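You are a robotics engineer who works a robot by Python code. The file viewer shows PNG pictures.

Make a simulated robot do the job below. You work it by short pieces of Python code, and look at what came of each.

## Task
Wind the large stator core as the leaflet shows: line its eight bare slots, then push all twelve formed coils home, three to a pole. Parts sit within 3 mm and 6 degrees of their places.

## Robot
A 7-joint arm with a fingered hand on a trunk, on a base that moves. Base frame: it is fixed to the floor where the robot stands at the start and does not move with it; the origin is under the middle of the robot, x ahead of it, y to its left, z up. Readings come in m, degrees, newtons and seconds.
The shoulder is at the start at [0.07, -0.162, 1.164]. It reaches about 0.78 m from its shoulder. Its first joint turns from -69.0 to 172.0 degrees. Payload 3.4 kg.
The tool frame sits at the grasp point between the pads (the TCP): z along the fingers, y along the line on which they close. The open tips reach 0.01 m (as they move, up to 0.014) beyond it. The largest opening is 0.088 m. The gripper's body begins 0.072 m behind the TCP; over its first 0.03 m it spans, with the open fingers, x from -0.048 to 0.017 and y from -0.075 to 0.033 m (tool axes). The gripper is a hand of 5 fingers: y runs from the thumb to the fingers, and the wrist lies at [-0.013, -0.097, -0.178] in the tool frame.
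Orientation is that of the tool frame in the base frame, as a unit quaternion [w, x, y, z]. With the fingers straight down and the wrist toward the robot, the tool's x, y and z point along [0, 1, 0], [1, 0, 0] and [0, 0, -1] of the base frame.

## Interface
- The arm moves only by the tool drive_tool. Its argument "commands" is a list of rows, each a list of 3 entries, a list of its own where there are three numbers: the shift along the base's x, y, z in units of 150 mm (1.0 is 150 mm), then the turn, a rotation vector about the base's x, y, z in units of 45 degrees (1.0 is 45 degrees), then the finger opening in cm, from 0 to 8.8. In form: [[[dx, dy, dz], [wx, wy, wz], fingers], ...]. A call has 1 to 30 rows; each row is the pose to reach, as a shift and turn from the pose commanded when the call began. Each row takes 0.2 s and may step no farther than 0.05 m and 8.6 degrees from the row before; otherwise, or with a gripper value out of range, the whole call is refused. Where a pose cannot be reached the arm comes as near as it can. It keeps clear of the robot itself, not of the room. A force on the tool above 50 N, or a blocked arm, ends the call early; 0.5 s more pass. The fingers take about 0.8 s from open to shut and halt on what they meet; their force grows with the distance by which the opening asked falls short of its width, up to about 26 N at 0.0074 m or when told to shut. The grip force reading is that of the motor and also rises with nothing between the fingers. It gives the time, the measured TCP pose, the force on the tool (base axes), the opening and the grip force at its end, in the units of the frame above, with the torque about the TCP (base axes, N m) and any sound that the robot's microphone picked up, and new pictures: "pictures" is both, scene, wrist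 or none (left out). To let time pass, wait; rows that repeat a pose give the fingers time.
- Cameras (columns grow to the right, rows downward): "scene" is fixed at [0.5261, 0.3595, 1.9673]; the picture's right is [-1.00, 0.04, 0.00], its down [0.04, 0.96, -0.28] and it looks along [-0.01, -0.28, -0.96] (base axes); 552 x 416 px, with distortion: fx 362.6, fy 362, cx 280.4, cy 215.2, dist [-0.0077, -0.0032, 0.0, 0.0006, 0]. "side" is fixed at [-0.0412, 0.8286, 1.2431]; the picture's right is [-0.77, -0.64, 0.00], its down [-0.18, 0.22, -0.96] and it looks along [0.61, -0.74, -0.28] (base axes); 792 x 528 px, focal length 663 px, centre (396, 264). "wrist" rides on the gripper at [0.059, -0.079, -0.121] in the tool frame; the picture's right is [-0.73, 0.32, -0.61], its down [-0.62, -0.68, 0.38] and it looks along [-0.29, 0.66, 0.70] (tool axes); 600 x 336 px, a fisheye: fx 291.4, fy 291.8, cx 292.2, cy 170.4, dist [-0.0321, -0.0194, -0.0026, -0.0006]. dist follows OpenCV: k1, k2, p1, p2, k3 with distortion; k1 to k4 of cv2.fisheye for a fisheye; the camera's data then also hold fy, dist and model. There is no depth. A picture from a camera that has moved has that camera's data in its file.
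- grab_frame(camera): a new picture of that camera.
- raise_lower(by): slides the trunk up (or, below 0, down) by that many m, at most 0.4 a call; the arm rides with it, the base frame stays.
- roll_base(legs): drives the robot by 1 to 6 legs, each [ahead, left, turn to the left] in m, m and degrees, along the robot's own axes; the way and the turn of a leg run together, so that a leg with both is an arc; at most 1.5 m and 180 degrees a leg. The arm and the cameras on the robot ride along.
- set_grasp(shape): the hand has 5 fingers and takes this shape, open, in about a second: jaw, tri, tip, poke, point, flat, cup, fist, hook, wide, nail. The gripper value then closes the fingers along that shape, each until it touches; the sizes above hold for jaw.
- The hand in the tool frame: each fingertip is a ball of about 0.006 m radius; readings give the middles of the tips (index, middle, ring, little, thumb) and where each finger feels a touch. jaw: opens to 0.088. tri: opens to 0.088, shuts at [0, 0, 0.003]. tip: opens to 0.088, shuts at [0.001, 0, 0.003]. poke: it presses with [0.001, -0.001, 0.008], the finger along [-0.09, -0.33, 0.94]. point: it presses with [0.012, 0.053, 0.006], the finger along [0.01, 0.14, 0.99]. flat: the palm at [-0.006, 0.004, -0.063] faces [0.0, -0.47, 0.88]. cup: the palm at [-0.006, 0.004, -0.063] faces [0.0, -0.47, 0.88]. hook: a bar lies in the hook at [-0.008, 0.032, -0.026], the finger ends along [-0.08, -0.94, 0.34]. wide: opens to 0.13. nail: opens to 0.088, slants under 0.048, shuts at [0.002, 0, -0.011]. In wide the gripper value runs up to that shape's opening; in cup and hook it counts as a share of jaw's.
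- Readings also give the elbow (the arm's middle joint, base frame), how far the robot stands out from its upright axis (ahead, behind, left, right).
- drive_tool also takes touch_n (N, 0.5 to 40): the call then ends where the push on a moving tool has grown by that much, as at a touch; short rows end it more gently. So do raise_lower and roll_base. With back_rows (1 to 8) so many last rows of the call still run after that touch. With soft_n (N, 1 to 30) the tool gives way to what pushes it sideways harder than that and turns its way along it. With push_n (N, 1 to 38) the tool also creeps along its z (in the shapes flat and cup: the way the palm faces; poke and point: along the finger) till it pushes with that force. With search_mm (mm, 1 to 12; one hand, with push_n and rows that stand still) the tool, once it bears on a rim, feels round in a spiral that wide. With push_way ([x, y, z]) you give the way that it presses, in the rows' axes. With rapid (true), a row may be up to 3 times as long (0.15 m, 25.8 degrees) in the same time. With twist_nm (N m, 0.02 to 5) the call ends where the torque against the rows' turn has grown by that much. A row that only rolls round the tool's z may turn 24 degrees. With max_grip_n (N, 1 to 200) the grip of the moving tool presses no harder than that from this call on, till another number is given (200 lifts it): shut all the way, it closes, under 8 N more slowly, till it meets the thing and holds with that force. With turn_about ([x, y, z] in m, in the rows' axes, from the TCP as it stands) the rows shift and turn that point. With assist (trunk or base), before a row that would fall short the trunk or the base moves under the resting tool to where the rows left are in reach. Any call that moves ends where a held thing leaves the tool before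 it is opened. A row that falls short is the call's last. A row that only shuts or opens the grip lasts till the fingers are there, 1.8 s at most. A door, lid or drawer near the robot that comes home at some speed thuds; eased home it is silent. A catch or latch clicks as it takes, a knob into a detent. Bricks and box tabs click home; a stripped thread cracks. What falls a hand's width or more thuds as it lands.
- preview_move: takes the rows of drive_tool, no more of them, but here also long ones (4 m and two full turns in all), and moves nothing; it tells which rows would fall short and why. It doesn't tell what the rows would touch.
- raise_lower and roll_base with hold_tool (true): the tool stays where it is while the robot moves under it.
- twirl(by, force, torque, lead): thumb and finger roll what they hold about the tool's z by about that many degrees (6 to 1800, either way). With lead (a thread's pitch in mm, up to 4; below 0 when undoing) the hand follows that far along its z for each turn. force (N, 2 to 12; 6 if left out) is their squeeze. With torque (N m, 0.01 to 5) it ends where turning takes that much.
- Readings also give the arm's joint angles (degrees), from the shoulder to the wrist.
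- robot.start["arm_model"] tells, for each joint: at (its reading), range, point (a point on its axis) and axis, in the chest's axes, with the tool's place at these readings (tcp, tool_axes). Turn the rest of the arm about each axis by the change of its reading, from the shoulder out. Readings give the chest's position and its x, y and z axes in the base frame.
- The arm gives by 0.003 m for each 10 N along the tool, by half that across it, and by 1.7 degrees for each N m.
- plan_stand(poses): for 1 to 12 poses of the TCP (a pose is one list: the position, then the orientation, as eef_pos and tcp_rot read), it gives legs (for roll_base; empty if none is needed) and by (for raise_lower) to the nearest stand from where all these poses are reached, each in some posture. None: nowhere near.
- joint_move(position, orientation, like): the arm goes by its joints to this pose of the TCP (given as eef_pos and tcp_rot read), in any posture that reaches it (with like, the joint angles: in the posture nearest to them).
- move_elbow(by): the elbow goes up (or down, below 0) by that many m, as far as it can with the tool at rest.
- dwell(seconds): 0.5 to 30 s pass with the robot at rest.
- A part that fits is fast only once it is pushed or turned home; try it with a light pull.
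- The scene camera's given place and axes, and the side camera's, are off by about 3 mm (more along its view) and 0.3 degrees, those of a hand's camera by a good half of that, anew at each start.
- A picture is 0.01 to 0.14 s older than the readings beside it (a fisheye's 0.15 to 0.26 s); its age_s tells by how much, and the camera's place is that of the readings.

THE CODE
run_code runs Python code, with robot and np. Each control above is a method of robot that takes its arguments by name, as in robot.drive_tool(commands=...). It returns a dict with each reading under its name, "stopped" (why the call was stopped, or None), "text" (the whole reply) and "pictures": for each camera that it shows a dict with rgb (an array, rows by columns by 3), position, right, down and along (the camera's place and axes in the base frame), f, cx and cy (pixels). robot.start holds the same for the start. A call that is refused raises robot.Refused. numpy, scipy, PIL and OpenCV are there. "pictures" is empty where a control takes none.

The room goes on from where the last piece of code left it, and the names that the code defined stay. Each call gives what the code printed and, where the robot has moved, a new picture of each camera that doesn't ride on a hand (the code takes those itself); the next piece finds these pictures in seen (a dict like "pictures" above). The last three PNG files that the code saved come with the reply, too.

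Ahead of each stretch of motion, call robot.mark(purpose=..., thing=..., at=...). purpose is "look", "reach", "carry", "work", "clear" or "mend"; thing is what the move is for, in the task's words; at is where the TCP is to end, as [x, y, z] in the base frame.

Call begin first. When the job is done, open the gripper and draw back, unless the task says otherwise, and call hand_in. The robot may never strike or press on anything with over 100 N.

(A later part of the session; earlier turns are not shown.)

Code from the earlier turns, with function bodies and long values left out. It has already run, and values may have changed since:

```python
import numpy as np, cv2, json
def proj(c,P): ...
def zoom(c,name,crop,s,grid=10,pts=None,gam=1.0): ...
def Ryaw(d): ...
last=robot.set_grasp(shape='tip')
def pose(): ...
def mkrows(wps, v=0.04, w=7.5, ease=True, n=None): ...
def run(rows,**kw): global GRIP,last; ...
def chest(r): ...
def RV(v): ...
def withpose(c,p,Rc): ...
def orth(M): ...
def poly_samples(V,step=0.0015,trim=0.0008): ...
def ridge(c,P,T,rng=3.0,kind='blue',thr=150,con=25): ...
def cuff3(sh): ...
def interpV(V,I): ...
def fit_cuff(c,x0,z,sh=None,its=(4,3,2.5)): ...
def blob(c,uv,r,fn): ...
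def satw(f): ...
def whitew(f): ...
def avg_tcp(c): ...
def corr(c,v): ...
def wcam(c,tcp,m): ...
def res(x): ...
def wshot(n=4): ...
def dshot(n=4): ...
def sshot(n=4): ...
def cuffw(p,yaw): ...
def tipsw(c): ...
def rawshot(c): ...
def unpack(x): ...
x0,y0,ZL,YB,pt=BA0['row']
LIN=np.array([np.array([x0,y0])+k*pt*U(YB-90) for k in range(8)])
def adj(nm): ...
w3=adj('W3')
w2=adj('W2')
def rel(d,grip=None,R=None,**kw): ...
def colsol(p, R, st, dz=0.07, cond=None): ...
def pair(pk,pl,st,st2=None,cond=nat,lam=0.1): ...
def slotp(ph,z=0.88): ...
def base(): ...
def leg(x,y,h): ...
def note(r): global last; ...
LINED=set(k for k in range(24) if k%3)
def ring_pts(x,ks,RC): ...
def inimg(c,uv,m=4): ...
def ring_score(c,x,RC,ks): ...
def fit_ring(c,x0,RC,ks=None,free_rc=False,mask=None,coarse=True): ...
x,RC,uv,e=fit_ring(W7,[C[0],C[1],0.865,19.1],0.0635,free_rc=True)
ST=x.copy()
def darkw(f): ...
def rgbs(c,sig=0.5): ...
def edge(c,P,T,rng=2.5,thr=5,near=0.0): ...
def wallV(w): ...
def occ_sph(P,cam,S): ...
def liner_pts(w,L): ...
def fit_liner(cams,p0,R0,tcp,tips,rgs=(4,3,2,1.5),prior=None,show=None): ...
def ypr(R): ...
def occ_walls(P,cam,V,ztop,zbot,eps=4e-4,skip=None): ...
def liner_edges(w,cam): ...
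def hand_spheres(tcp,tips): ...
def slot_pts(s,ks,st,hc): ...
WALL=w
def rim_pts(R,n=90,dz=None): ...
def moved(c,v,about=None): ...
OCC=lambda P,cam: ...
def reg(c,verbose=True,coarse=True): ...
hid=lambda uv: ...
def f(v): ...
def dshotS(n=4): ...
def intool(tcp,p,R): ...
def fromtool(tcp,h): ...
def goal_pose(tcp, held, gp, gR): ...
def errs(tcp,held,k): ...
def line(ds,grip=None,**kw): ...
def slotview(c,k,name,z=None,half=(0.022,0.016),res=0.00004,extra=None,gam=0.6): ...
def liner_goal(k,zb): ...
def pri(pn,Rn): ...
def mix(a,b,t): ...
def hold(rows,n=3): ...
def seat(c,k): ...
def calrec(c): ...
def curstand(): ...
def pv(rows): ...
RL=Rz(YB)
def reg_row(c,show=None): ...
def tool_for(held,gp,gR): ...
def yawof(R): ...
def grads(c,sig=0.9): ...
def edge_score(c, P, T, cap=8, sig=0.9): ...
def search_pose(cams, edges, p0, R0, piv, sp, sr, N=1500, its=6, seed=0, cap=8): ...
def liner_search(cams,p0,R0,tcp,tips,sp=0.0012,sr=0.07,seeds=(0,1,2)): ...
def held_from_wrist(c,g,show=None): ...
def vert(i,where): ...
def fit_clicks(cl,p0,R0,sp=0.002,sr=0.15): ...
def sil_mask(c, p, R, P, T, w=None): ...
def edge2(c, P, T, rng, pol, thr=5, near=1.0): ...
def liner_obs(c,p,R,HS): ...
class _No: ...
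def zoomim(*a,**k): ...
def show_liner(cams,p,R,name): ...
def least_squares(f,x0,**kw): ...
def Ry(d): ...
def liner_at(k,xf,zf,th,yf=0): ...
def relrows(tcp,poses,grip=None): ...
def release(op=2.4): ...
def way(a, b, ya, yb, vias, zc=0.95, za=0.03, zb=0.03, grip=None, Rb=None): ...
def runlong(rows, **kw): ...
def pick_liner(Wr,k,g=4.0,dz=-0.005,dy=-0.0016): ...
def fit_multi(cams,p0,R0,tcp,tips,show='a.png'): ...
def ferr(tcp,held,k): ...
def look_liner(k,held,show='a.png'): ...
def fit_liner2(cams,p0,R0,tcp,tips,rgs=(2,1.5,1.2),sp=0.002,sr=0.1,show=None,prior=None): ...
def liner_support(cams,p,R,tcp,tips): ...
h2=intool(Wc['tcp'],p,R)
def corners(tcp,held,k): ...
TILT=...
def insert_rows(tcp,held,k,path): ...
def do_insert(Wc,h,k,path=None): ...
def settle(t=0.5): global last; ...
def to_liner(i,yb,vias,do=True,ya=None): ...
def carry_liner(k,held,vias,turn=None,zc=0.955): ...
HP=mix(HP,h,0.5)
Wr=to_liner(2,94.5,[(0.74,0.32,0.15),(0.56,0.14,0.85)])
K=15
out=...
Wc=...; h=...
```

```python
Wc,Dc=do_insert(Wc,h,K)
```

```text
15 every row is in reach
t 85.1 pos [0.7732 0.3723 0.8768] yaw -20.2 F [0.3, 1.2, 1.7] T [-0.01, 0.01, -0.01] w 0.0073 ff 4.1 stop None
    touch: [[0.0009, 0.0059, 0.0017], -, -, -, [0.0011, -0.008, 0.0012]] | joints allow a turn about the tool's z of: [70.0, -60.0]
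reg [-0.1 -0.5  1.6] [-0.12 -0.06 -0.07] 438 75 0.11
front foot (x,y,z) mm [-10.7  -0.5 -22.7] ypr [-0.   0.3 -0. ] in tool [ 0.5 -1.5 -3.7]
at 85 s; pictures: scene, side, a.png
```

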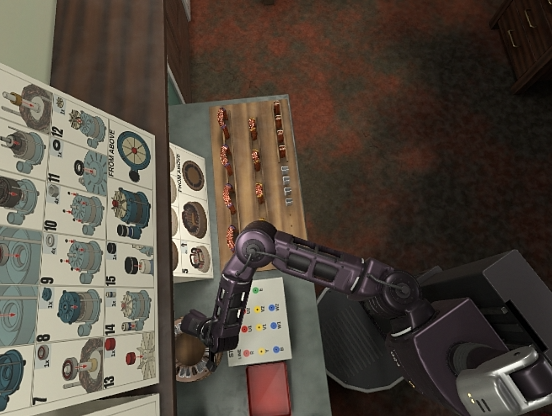

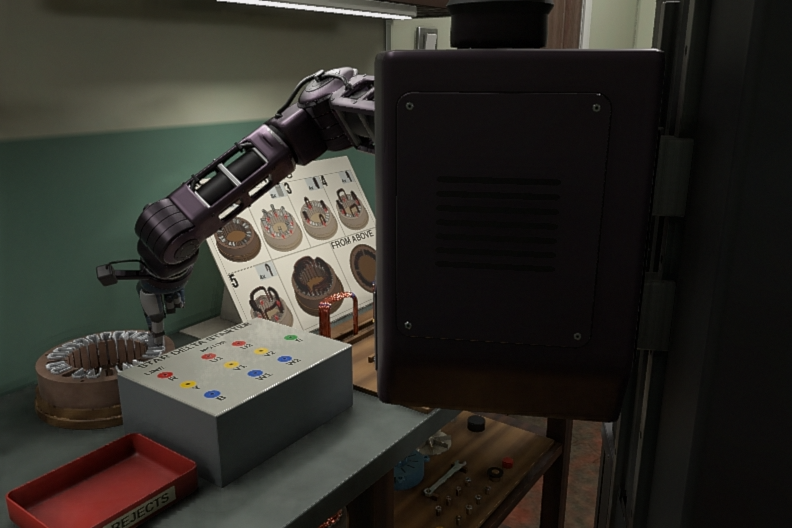

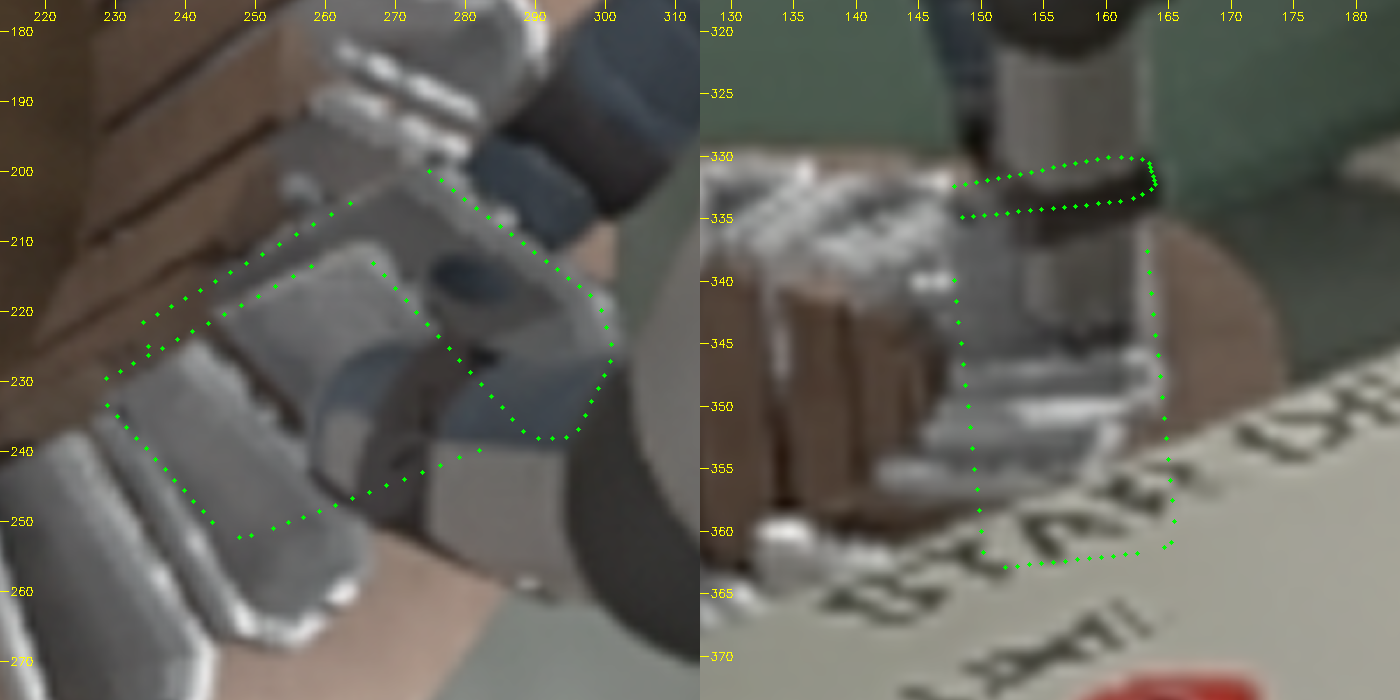

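```python
HP=mix(HP,h,0.4)
release(); zoom(wshot(4),'a.png',(180,150,340,300),6,gam=0.7); LINED.add(K)
Wr=to_liner(4,-85.5,[(0.70,0.30,0.15),(0.55,0.07,0.85)])
```

```text
t 86.6 pos [0.7731 0.3719 0.8764] yaw -20.2 F [0.4, -0.1, 0.5] T [0.01, -0.02, 0.0] w 0.0237 ff 0.0 stop None
    mean force: [0.3, 0.27, 0.23] | joints allow a turn about the tool's z of: [70.0, -60.0]
13 would fall short: row 4, 5, 6, 7, 8, 9, 10, 11, 12, 13 (row 4: joint 3, 6 at its end (1 is at the shoulder); short by 0.035 m and 5.0 degrees; another posture of the arm reaches the last pose; with assist the robot looks for a place from which the rows are in reach)
at 87 s; pictures: scene, side, a.png
```

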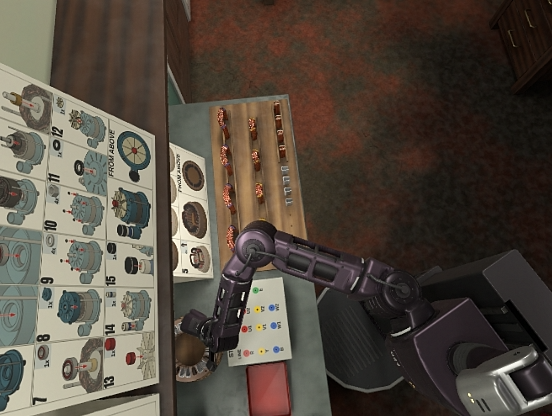

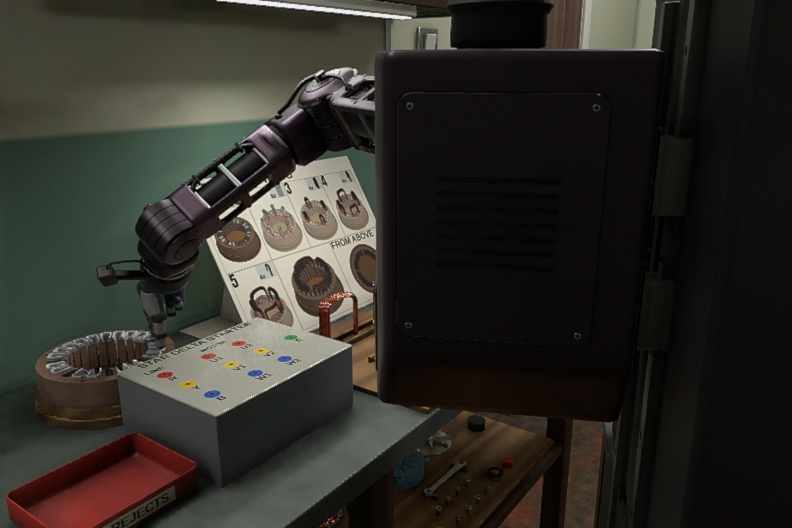

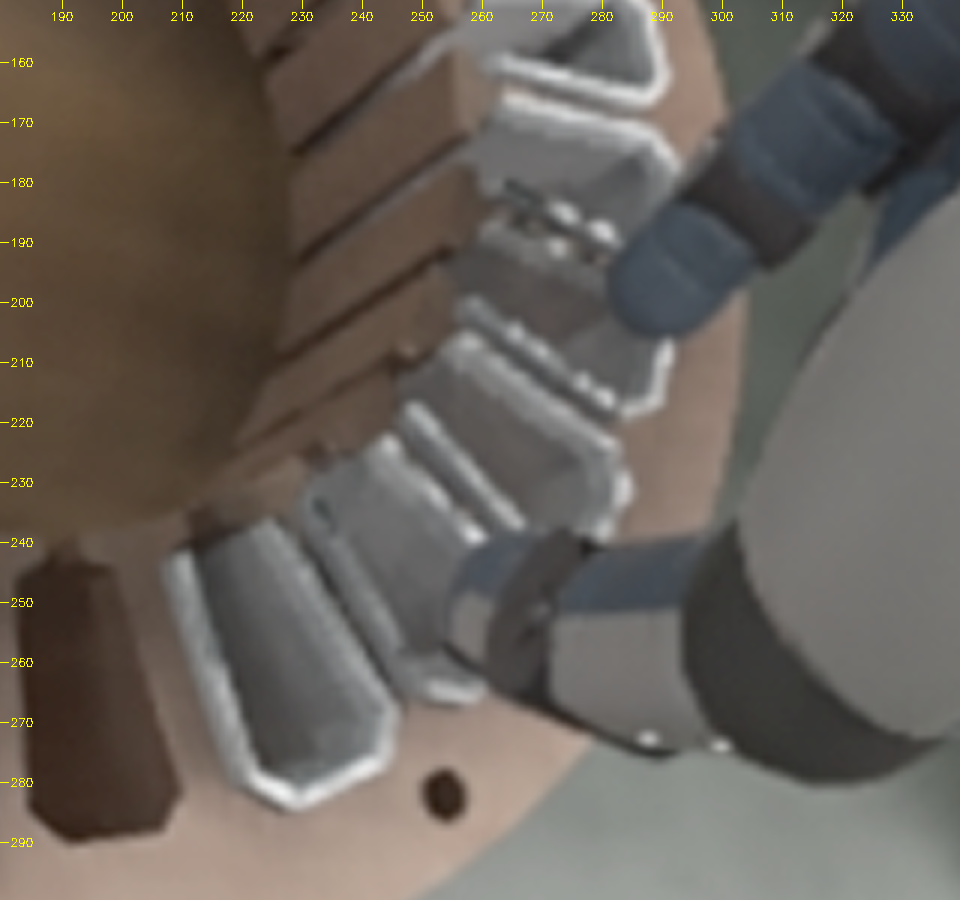

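```python
print(last['joint angles'],last['chest position'])
def way2(a,vias,b,Rb,zc=0.945,za=0.03,zb=0.03,grip=None):
    W=[(np.array(a)+[0,0,za],None,None)]
    for v in vias: W.append((np.array([v[0],v[1],v[3] if len(v)>3 else zc]),Ryaw(v[2]),None))
    return W+[(np.array(b)+[0,0,zb],Rb,grip),(np.array(b),Rb,grip)]
def longrows(wps):
    p0,R0=pose(); rows=mkrows(wps,v=0.06,w=11,ease=False); return rows
def pvq(wps):
    rows=mkrows(wps,v=0.048,w=8.4,ease=False)
    if len(rows)>30: rows=mkrows(wps,n=30,ease=False)
    t=robot.preview_move(commands=rows)['text'].split('\nfingertips')[0]; return t.startswith('every row is in reach'),len(rows),t
p0,R0=pose()
for i in (4,5,7):
  b=np.r_[LIN[i],0.872]
  for vias in ([(0.72,0.25,-15),(0.64,0.05,-45)],[(0.72,0.25,0),(0.62,0.03,-30)],[(0.72,0.25,-15),(0.6,0.0,-60)],[(0.70,0.25,5),(0.55,0.0,-20)],[(0.72,0.25,-10),(0.66,0.05,-30),(0.53,-0.1,-70)]):
    print(i,vias,pvq(way2(p0,vias,b,Ryaw(-85.5))+[(b-[0,0,0.026],None,None)])[1:])
```

```text
[98.9, 56.6, -129.5, 99.8, 45.5, -67.2, 112.6] [0.1459, 0.4228, 1.1782]
4 [(0.72, 0.25, -15), (0.64, 0.05, -45)] (14, 'every row is in reach')
4 [(0.72, 0.25, 0), (0.62, 0.03, -30)] (17, 'every row is in reach')
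4 [(0.72, 0.25, -15), (0.6, 0.0, -60)] (14, 'every row is in reach')
4 [(0.7, 0.25, 5), (0.55, 0.0, -20)] (19, 'every row is in reach')
4 [(0.72, 0.25, -10), (0.66, 0.05, -30), (0.53, -0.1, -70)] (17, 'every row is in reach')
5 [(0.72, 0.25, -15), (0.64, 0.05, -45)] (14, 'every row is in reach')
5 [(0.72, 0.25, 0), (0.62, 0.03, -30)] (17, 'every row is in reach')
5 [(0.72, 0.25, -15), (0.6, 0.0, -60)] (14, 'every row is in reach')
5 [(0.7, 0.25, 5), (0.55, 0.0, -20)] (19, 'every row is in reach')
5 [(0.72, 0.25, -10), (0.66, 0.05, -30), (0.53, -0.1, -70)] (16, 'every row is in reach')
7 [(0.72, 0.25, -15), (0.64, 0.05, -45)] (14, 'every row is in reach')
7 [(0.72, 0.25, 0), (0.62, 0.03, -30)] (17, 'every row is in reach')
7 [(0.72, 0.25, -15), (0.6, 0.0, -60)] (14, 'every row is in reach')
7 [(0.7, 0.25, 5), (0.55, 0.0, -20)] (19, 'every row is in reach')
7 [(0.72, 0.25, -10), (0.66, 0.05, -30), (0.53, -0.1, -70)] (16, 'every row is in reach')
at 87 s; pictures: scene, side
```

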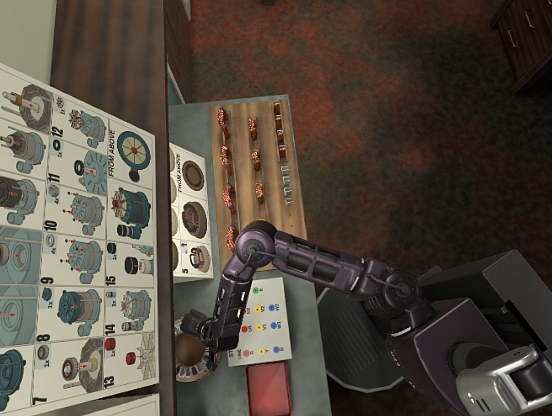

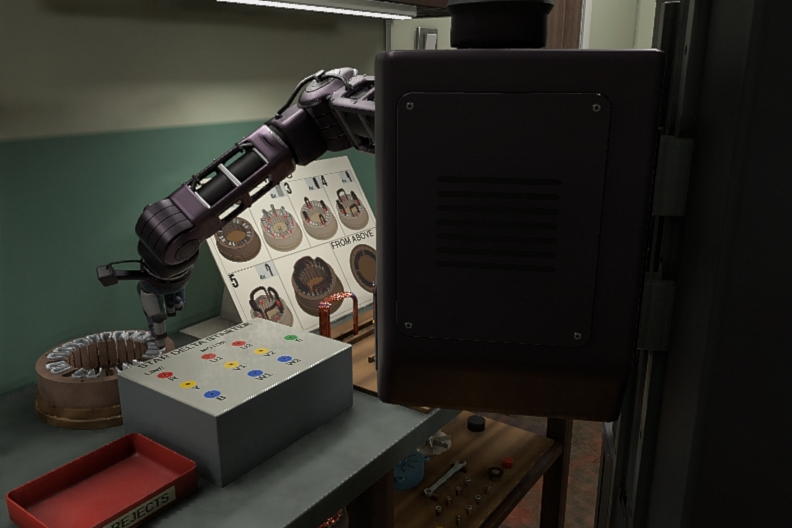

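```python
def to_liner(i,yb,vias):
    p0,R0=pose(); b=np.r_[LIN[i]+[0.0015,0],0.872]; wps=way2(p0,vias,b,Ryaw(yb),grip=2.4)
    ok,n,t=pvq(wps+[(b-[0,0,0.026],None,None)]); print(n,t)
    if ok:
        robot.mark(purpose='reach',thing='slot liner',at=[*map(float,LIN[i]),0.848])
        runlong(hold(mkrows(wps,v=0.042),1)); settle(); print(last['joint angles'],last['elbow']); return reg_row(wshot(6),'b.png')
Wr=to_liner(4,-85.5,[(0.72,0.25,-15),(0.63,0.05,-48)])
zoom(Wr,'a.png',(0,0,600,336),2.4,grid=40,gam=0.8); BOARD_SHOTS=[Wr]
```

```text
14 every row is in reach
t 91.4 pos [ 0.4851 -0.0102  0.8705] yaw -85.6 F [-0.7, 0.3, -0.1] T [-0.04, 0.0, 0.01] w 0.0236 ff 0.0 stop None
    joints allow a turn about the tool's z of: [70.0, -360.0]
[60.1, 123.5, -110.3, 123.8, 41.9, -67.5, 138.8] [0.3039, 0.0157, 1.2452]
row reg [-0.3  0.1  0.2] [0.01 0.08 0.01] 139 144 0.2
at 92 s; pictures: scene, side, b.png, a.png
```

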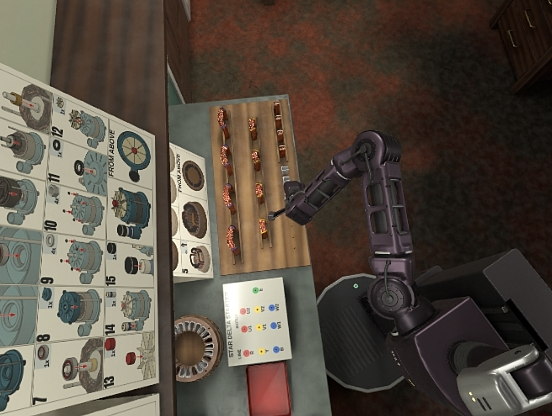

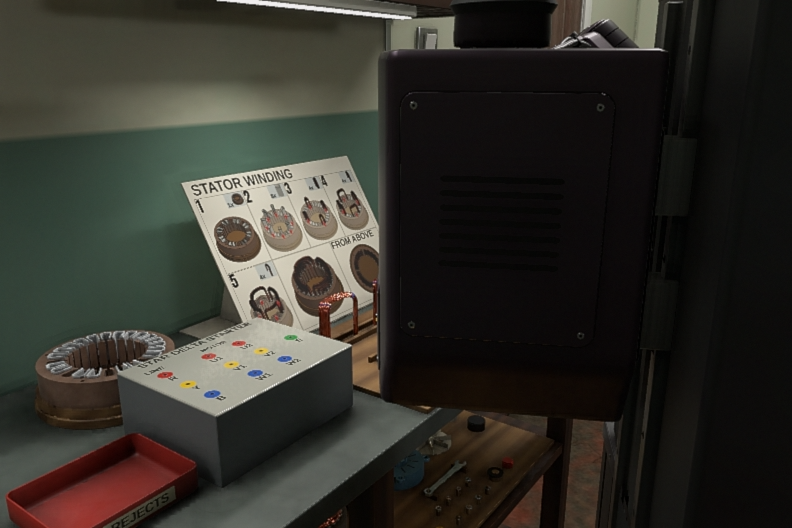

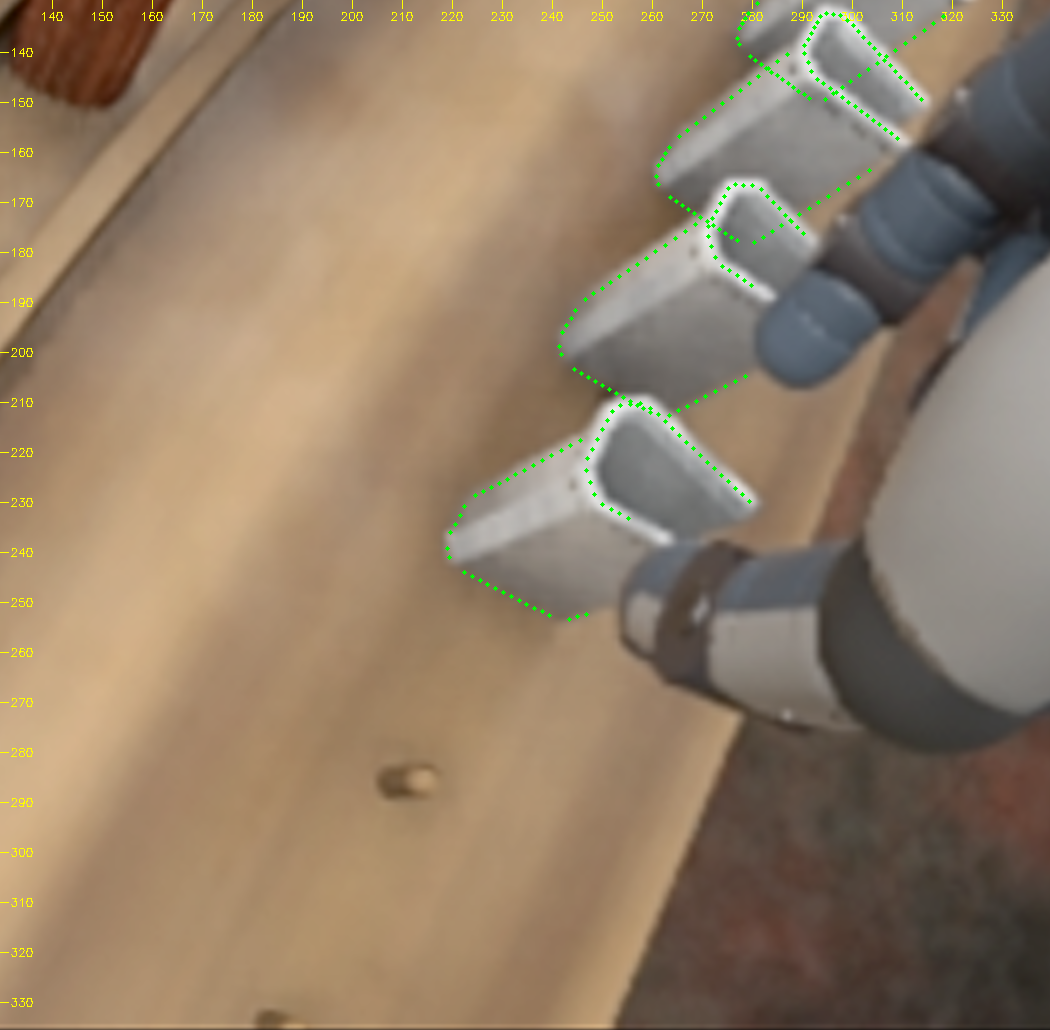

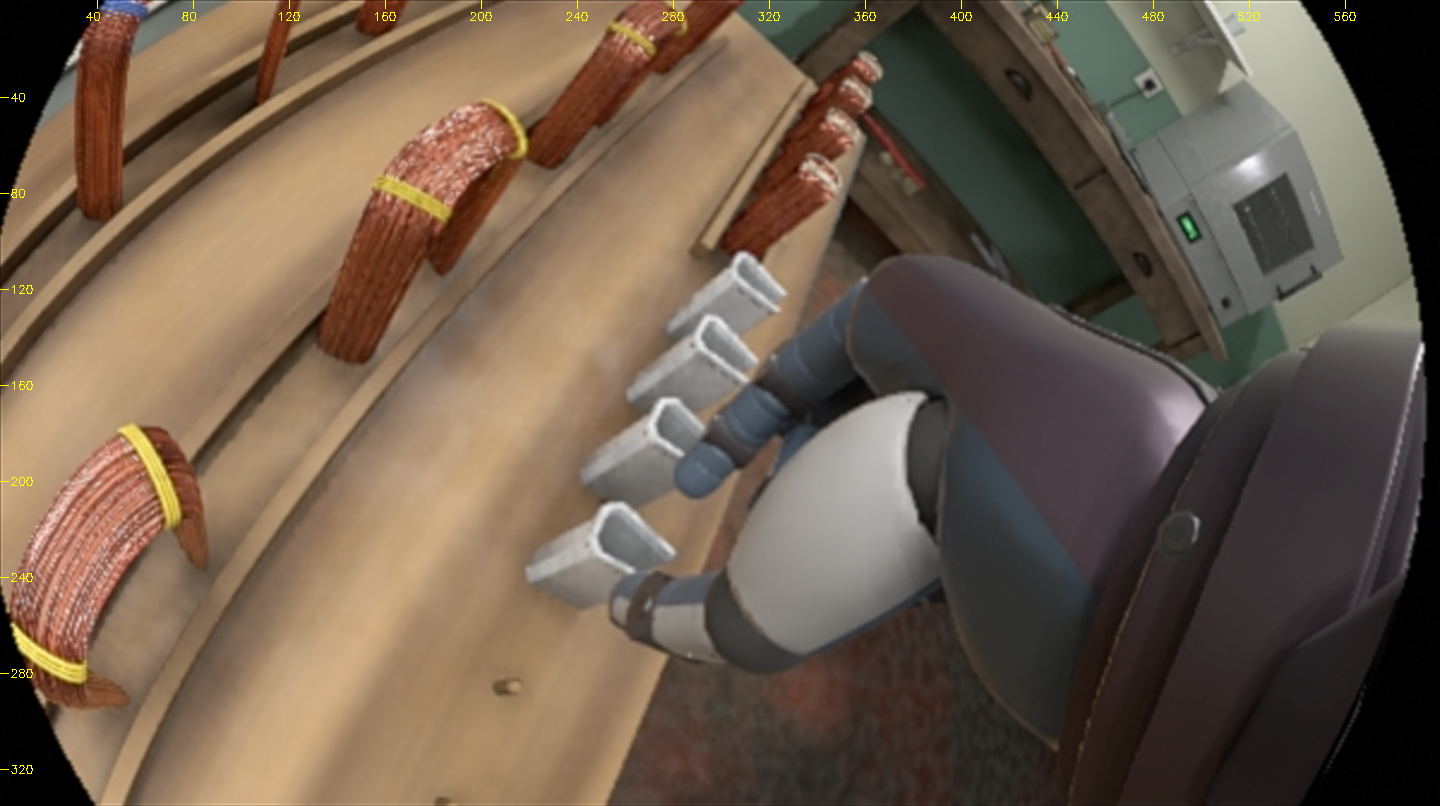

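```python
w=WALL.copy(); WP=WALL.copy(); items2=[(w2,k) for k in (0,1,2,3)]+[(w3,k) for k in (0,1,2,3)]+[(Wr,k) for k in (4,5,6,7)]*2
for rg in (2,1.5):
    E=[]
    for c,k in items2:
        o=np.r_[LIN[k],ZL]; L=liner_edges(w,RL.T@(c['position']-o)); P,T=liner_pts(w,L); Pw=P@RL.T+o; uv,n,ok=edge(c,Pw,T@RL.T,rg,thr=4,near=1)
        ok&=~occ_sph(Pw,c['position'],hand_spheres(c['tcp'],c['tips'])*[1,1,1,1.2])
        if c is Wr and k>4: ok&=P[:,0]>0.002
        E.append((c,o,L[ok],uv[ok],n[ok]))
    f=lambda x:np.concatenate([((proj(c,liner_pts(x,L)[0]@RL.T+o)-uv)*n).sum(1) for c,o,L,uv,n in E]+[(x-WP)/np.r_[[0.001]*6,0.00003]])
    rr=least_squares(f,w,x_scale=1e-3,loss='cauchy',f_scale=0.4); w=rr.x
print(WALL*1000,w*1000)
HM=(np.array([0.0,-0.0013,-0.0042]),Ryaw(-85.5).T@RL)
def carry_liner(k,held,vias,zc=0.955,do=True):
    p0,R0=pose(); gp,gR=tool_for(held,*liner_at(k,-8.5,7.5,15))
    wps=way2(p0,vias,gp,gR,zc=zc,za=0.04,zb=0.022); end=tool_for(held,*liner_at(k,-11,-26,0))
    ok,n,t=pvq(wps+[(end[0],end[1],None)]); print(n,t)
    if not (ok and do): return None
    robot.mark(purpose='carry',thing='slot liner',at=[float(v) for v in end[0]])
    runlong(hold(mkrows(wps,v=0.038),1)); settle(0.7); print(last['joint angles'],last['elbow']); return look_liner(k,held)
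for k,vias in ((3,[(0.55,0.0,-70),(0.66,0.1,-40),(0.75,0.3,-15),(0.81,0.44,-24)]),(6,[(0.55,0.0,-70),(0.66,0.1,-35),(0.74,0.3,0),(0.77,0.44,17)]),(9,[(0.55,0.0,-65),(0.66,0.1,-25),(0.72,0.3,30),(0.74,0.42,60)]),(12,[(0.55,0.0,-60),(0.65,0.1,-10),(0.70,0.27,50),(0.74,0.38,100)])):
    carry_liner(k,HM,vias,do=False)
```

```text
[-11.4219   3.4819   6.8263   6.1582   8.9145   3.6132  43.1726] [-11.5528   3.485    6.5677   6.1575   9.3567   4.5461  43.1714]
19 every row is in reach
19 every row is in reach
23 every row is in reach
28 would fall short: row 23, 24, 25, 26, 27, 28 (row 23: joint 2, 6 at its end (1 is at the shoulder); short by 0.011 m and 177.0 degrees; another posture of the arm reaches the last pose; with assist the robot looks for a place from which the rows are in reach)
at 92 s; pictures: scene, side
```

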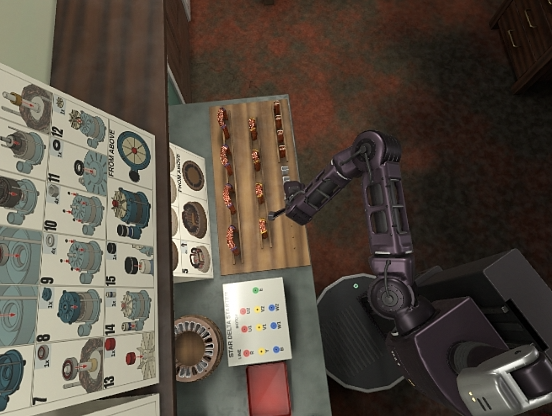

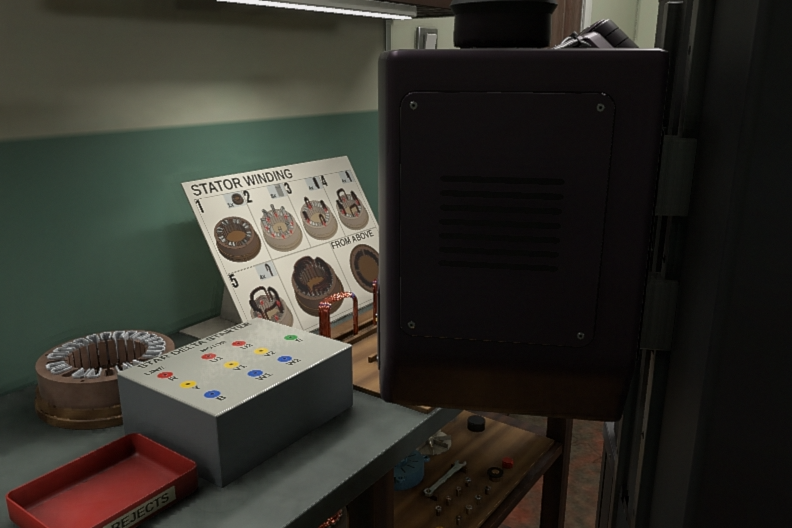

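```python
WALL[:6]=[-0.01145,0.0035,0.0068,0.00615,0.0094,0.0039]
pick_liner(Wr,4,dz=-0.0045,dy=-0.0013)
K=3; out=None; V3=[(0.55,0.0,-70),(0.66,0.1,-40),(0.75,0.3,-15),(0.81,0.44,-24)]
if 0.004<last['gripper_width']<0.012: out=carry_liner(K,HM,V3)
if out: Wc,Dc,h=out; zoom(Wc,'b.png',(0,0,600,336),2.4,gam=0.8,grid=40)
```

```text
shift [  0.1  -1.3 -22.9]
t 94.1 pos [ 0.4854 -0.0119  0.8475] yaw -85.6 F [-0.7, 0.2, -0.1] T [-0.03, -0.02, -0.01] w 0.007 ff 3.9 stop None
    mean force: [0.28, 0.04, 0.0] | touch: [[0.0019, 0.0041, 0.0034], -, -, -, [0.0006, -0.0068, 0.001]] | joints allow a turn about the tool's z of: [70.0, -360.0]
19 every row is in reach
t 99.7 pos [0.8271 0.4827 0.9098] yaw -26.1 F [-0.3, 0.4, -0.8] T [0.01, 0.01, 0.0] w 0.0051 ff 4.0 stop None
    touch: [[0.0016, 0.0049, 0.0026], -, -, -, [0.0013, -0.0067, 0.0026]] | joints allow a turn about the tool's z of: [60.0, -70.0]
[87.4, 45.8, -107.3, 82.5, 48.3, -65.4, 114.0] [0.5881, 0.2601, 1.1664]
reg [ 1.4 -0.4 -0.2] [ 0.   -0.01 -0.06] 124 25 0.1
support [2.39 2.38 2.38 2.34 2.32 2.31 1.74 1.66 1.61 1.59 1.58 1.09]
front foot (x,y,z) mm [-7.5  0.6  7.8] ypr [ -1.6 -14.4   2. ] in tool [ 1.2 -1.3 -4.4]
at 100 s; pictures: scene, side, a.png, b.png
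```

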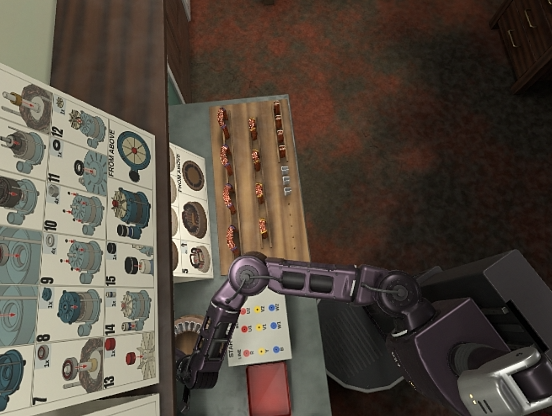

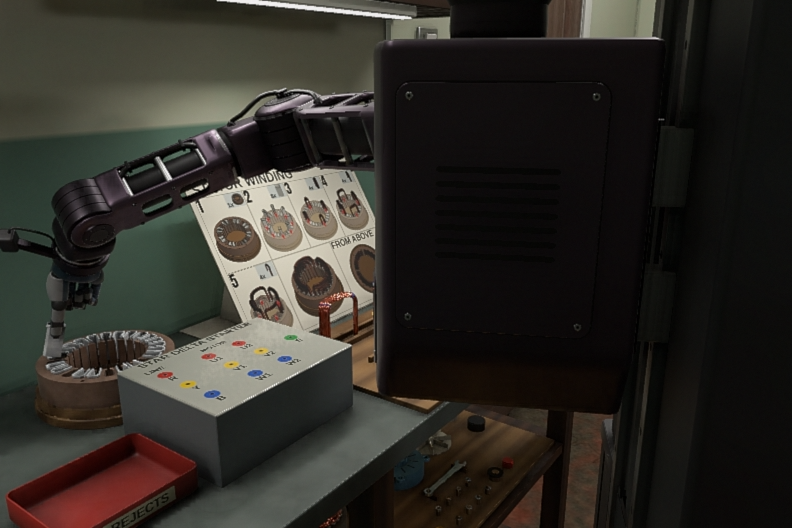

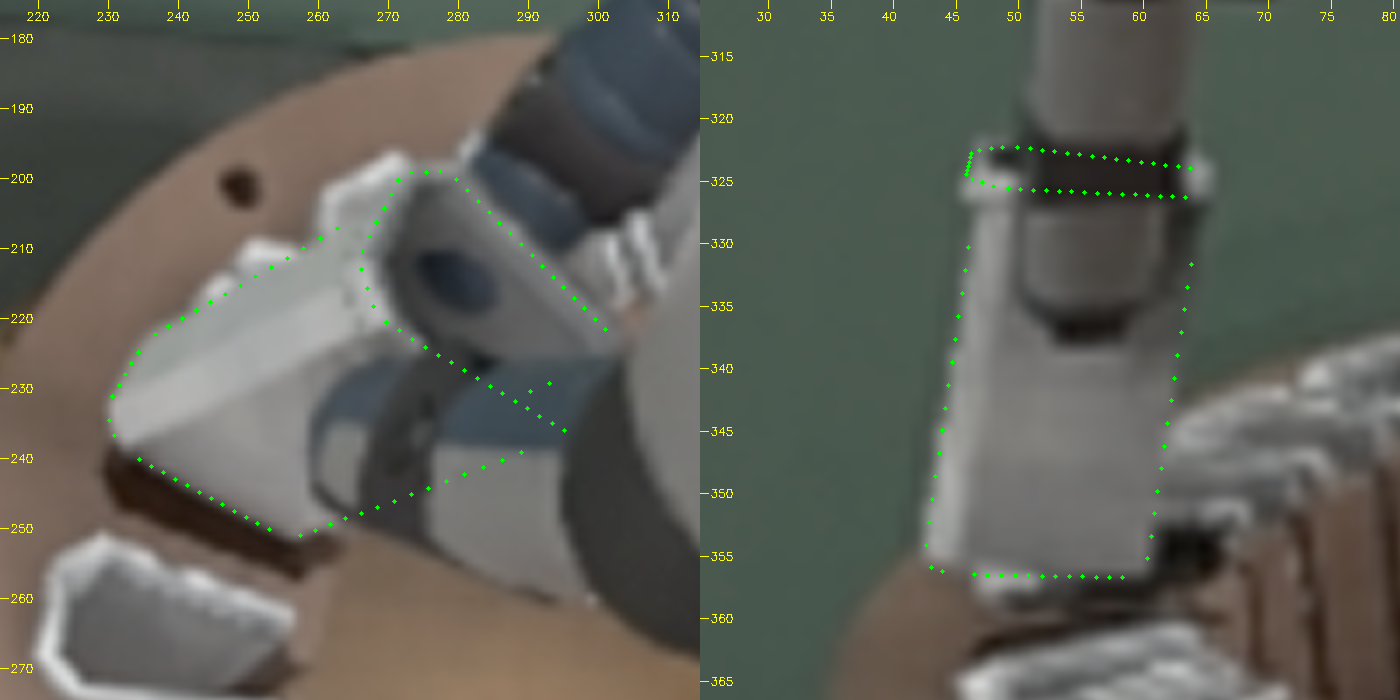

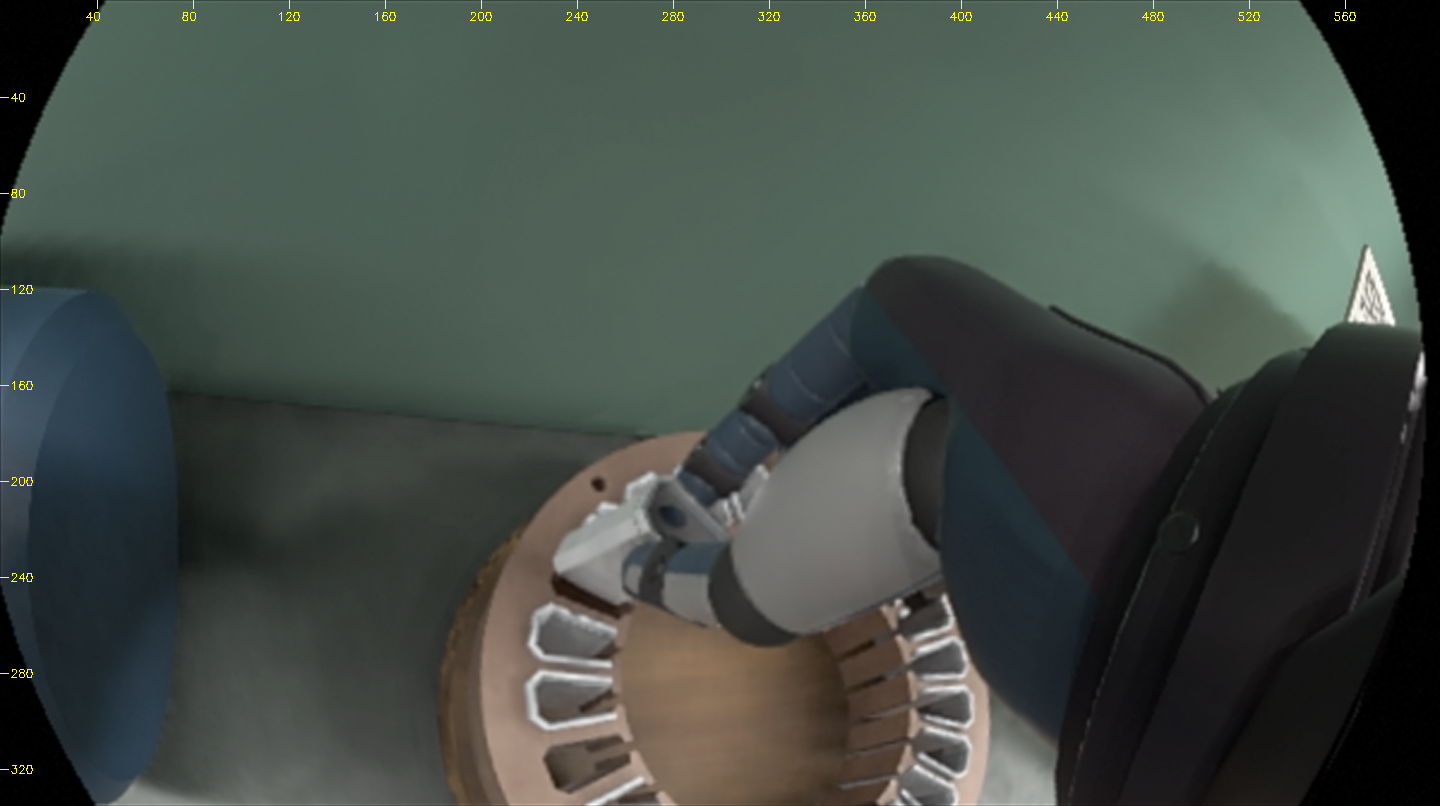

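```python
Wc,Dc=do_insert(Wc,h,K)
```

```text
15 every row is in reach
t 104.0 pos [0.8299 0.4885 0.877 ] yaw -24.5 F [-0.8, 1.1, -0.5] T [0.0, 0.01, 0.0] w 0.0047 ff 3.7 stop None
    touch: [[0.0006, 0.0049, 0.0026], -, -, -, [0.0009, -0.0076, 0.0021]] | joints allow a turn about the tool's z of: [40.0, -60.0]
reg [-0.1 -0.7  0.3] [ 0.04 -0.02 -0.11] 113 19 0.11
front foot (x,y,z) mm [-10.9   0.1 -23.6] ypr [-0.1 -0.3 -0.1] in tool [ 1.2 -1.3 -4.4]
at 104 s; pictures: scene, side, a.png
```

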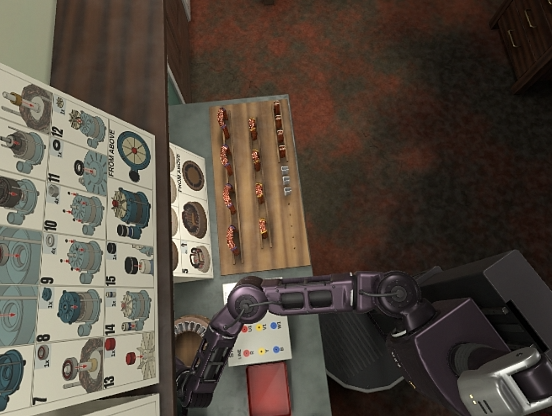

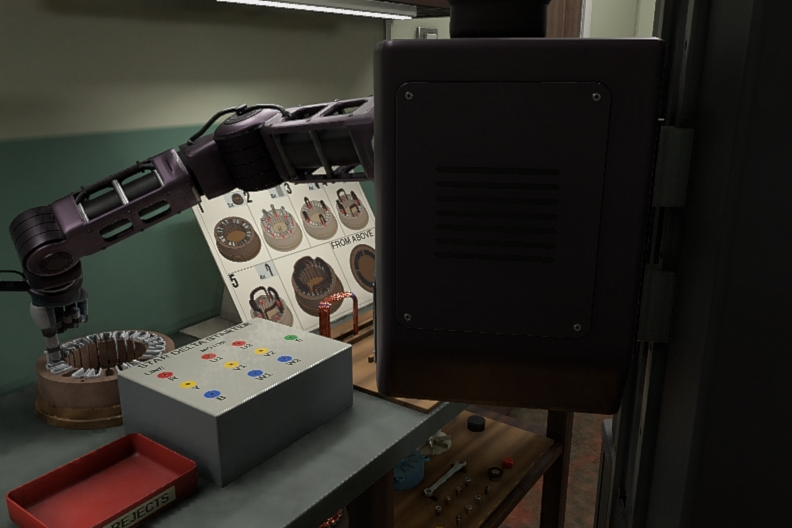

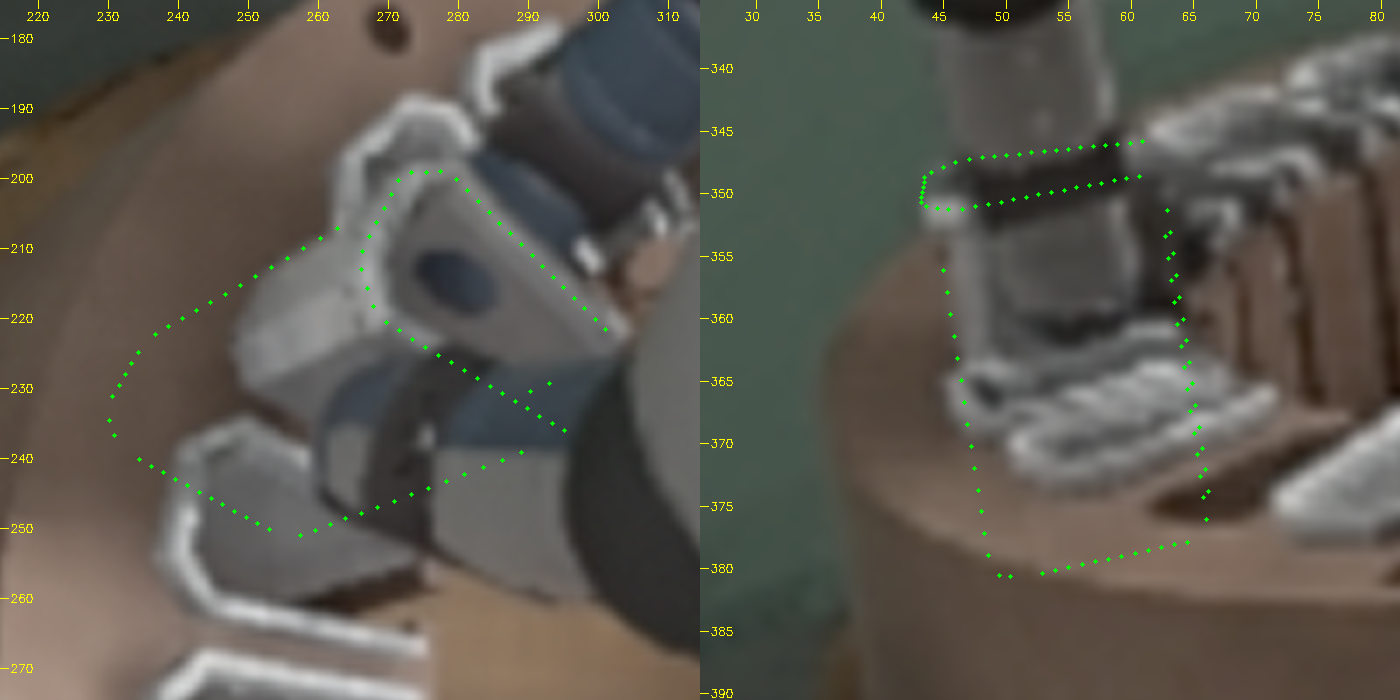

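```python
HM=mix(HM,h,0.6)
release(); zoom(wshot(4),'c.png',(180,150,340,300),6,gam=0.7); LINED.add(K)
Wr=to_liner(5,-85.5,[(0.79,0.42,-20),(0.72,0.25,-15),(0.63,0.03,-48)])
out=None
if Wr is not None:
    BOARD_SHOTS.append(Wr); p,R=Wr['tcp']; dd=R.T@(np.r_[LIN[5],ZL]-p); print(dd)
    if np.hypot(*dd[:2])<0.005:
        pick_liner(Wr,5,dz=-0.0045,dy=-0.0013); K=6
        if 0.003<last['gripper_width']<0.012: out=carry_liner(K,HM,[(0.55,-0.03,-70),(0.66,0.1,-35),(0.74,0.3,0),(0.77,0.44,17)])
if out: Wc,Dc,h=out
```

```text
t 105.6 pos [0.83   0.4885 0.877 ] yaw -24.5 F [-0.3, -0.5, 0.6] T [0.0, 0.02, -0.03] w 0.0231 ff 0.0 stop None
    mean force: [-0.06, 0.09, -0.13] | joints allow a turn about the tool's z of: [40.0, -60.0]
17 every row is in reach
t 110.8 pos [ 0.4867 -0.0473  0.8719] yaw -85.2 F [-1.1, 0.3, 0.0] T [0.04, 0.0, -0.03] w 0.0231 ff 0.0 stop None
    joints allow a turn about the tool's z of: [130.0, -180.0]
[70.6, 127.7, -114.4, 117.1, 42.1, -66.2, 126.9] [0.2727, 0.0152, 1.2235]
row reg [-0.1  0.1  0.7] [ 0.06  0.03 -0.1 ] 102 113 0.12
[0.0013 0.0012 0.0205]
shift [  1.5  -2.5 -25. ]
t 113.4 pos [ 0.4894 -0.0499  0.8475] yaw -85.2 F [-0.6, 0.3, -0.3] T [-0.03, 0.03, 0.01] w 0.0046 ff 4.0 stop None
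    mean force: [0.01, 0.05, 0.2] | touch: [[0.0008, 0.0049, 0.0038], -, -, -, [-0.0007, -0.0066, 0.0022]] | joints allow a turn about the tool's z of: [130.0, -180.0]
19 every row is in reach
t 119.1 pos [0.7838 0.4861 0.9083] yaw 19.4 F [-0.5, -0.3, 0.4] T [0.01, -0.01, 0.03] w 0.0046 ff 4.2 stop None
    touch: [[0.0019, 0.0055, 0.002], -, -, -, [0.0016, -0.0069, 0.0022]] | joints allow a turn about the tool's z of: [110.0, -20.0]
[63.5, 58.7, -72.9, 90.6, 56.8, -47.7, 54.3] [0.5544, 0.186, 1.1086]
reg [-0.5 -0.8  0.2] [-0.11 -0.05  0.01] 126 26 0.11
support [2.48 2.46 2.46 2.45 2.45 2.43 2.43 2.43 2.42 1.66 1.21 0.84]
front foot (x,y,z) mm [-10.1   1.9   8.8] ypr [ -3.6 -15.3   1.3] in tool [ 0.5 -1.9 -6.3]
at 120 s; pictures: scene, side, c.png, b.png, a.png
```

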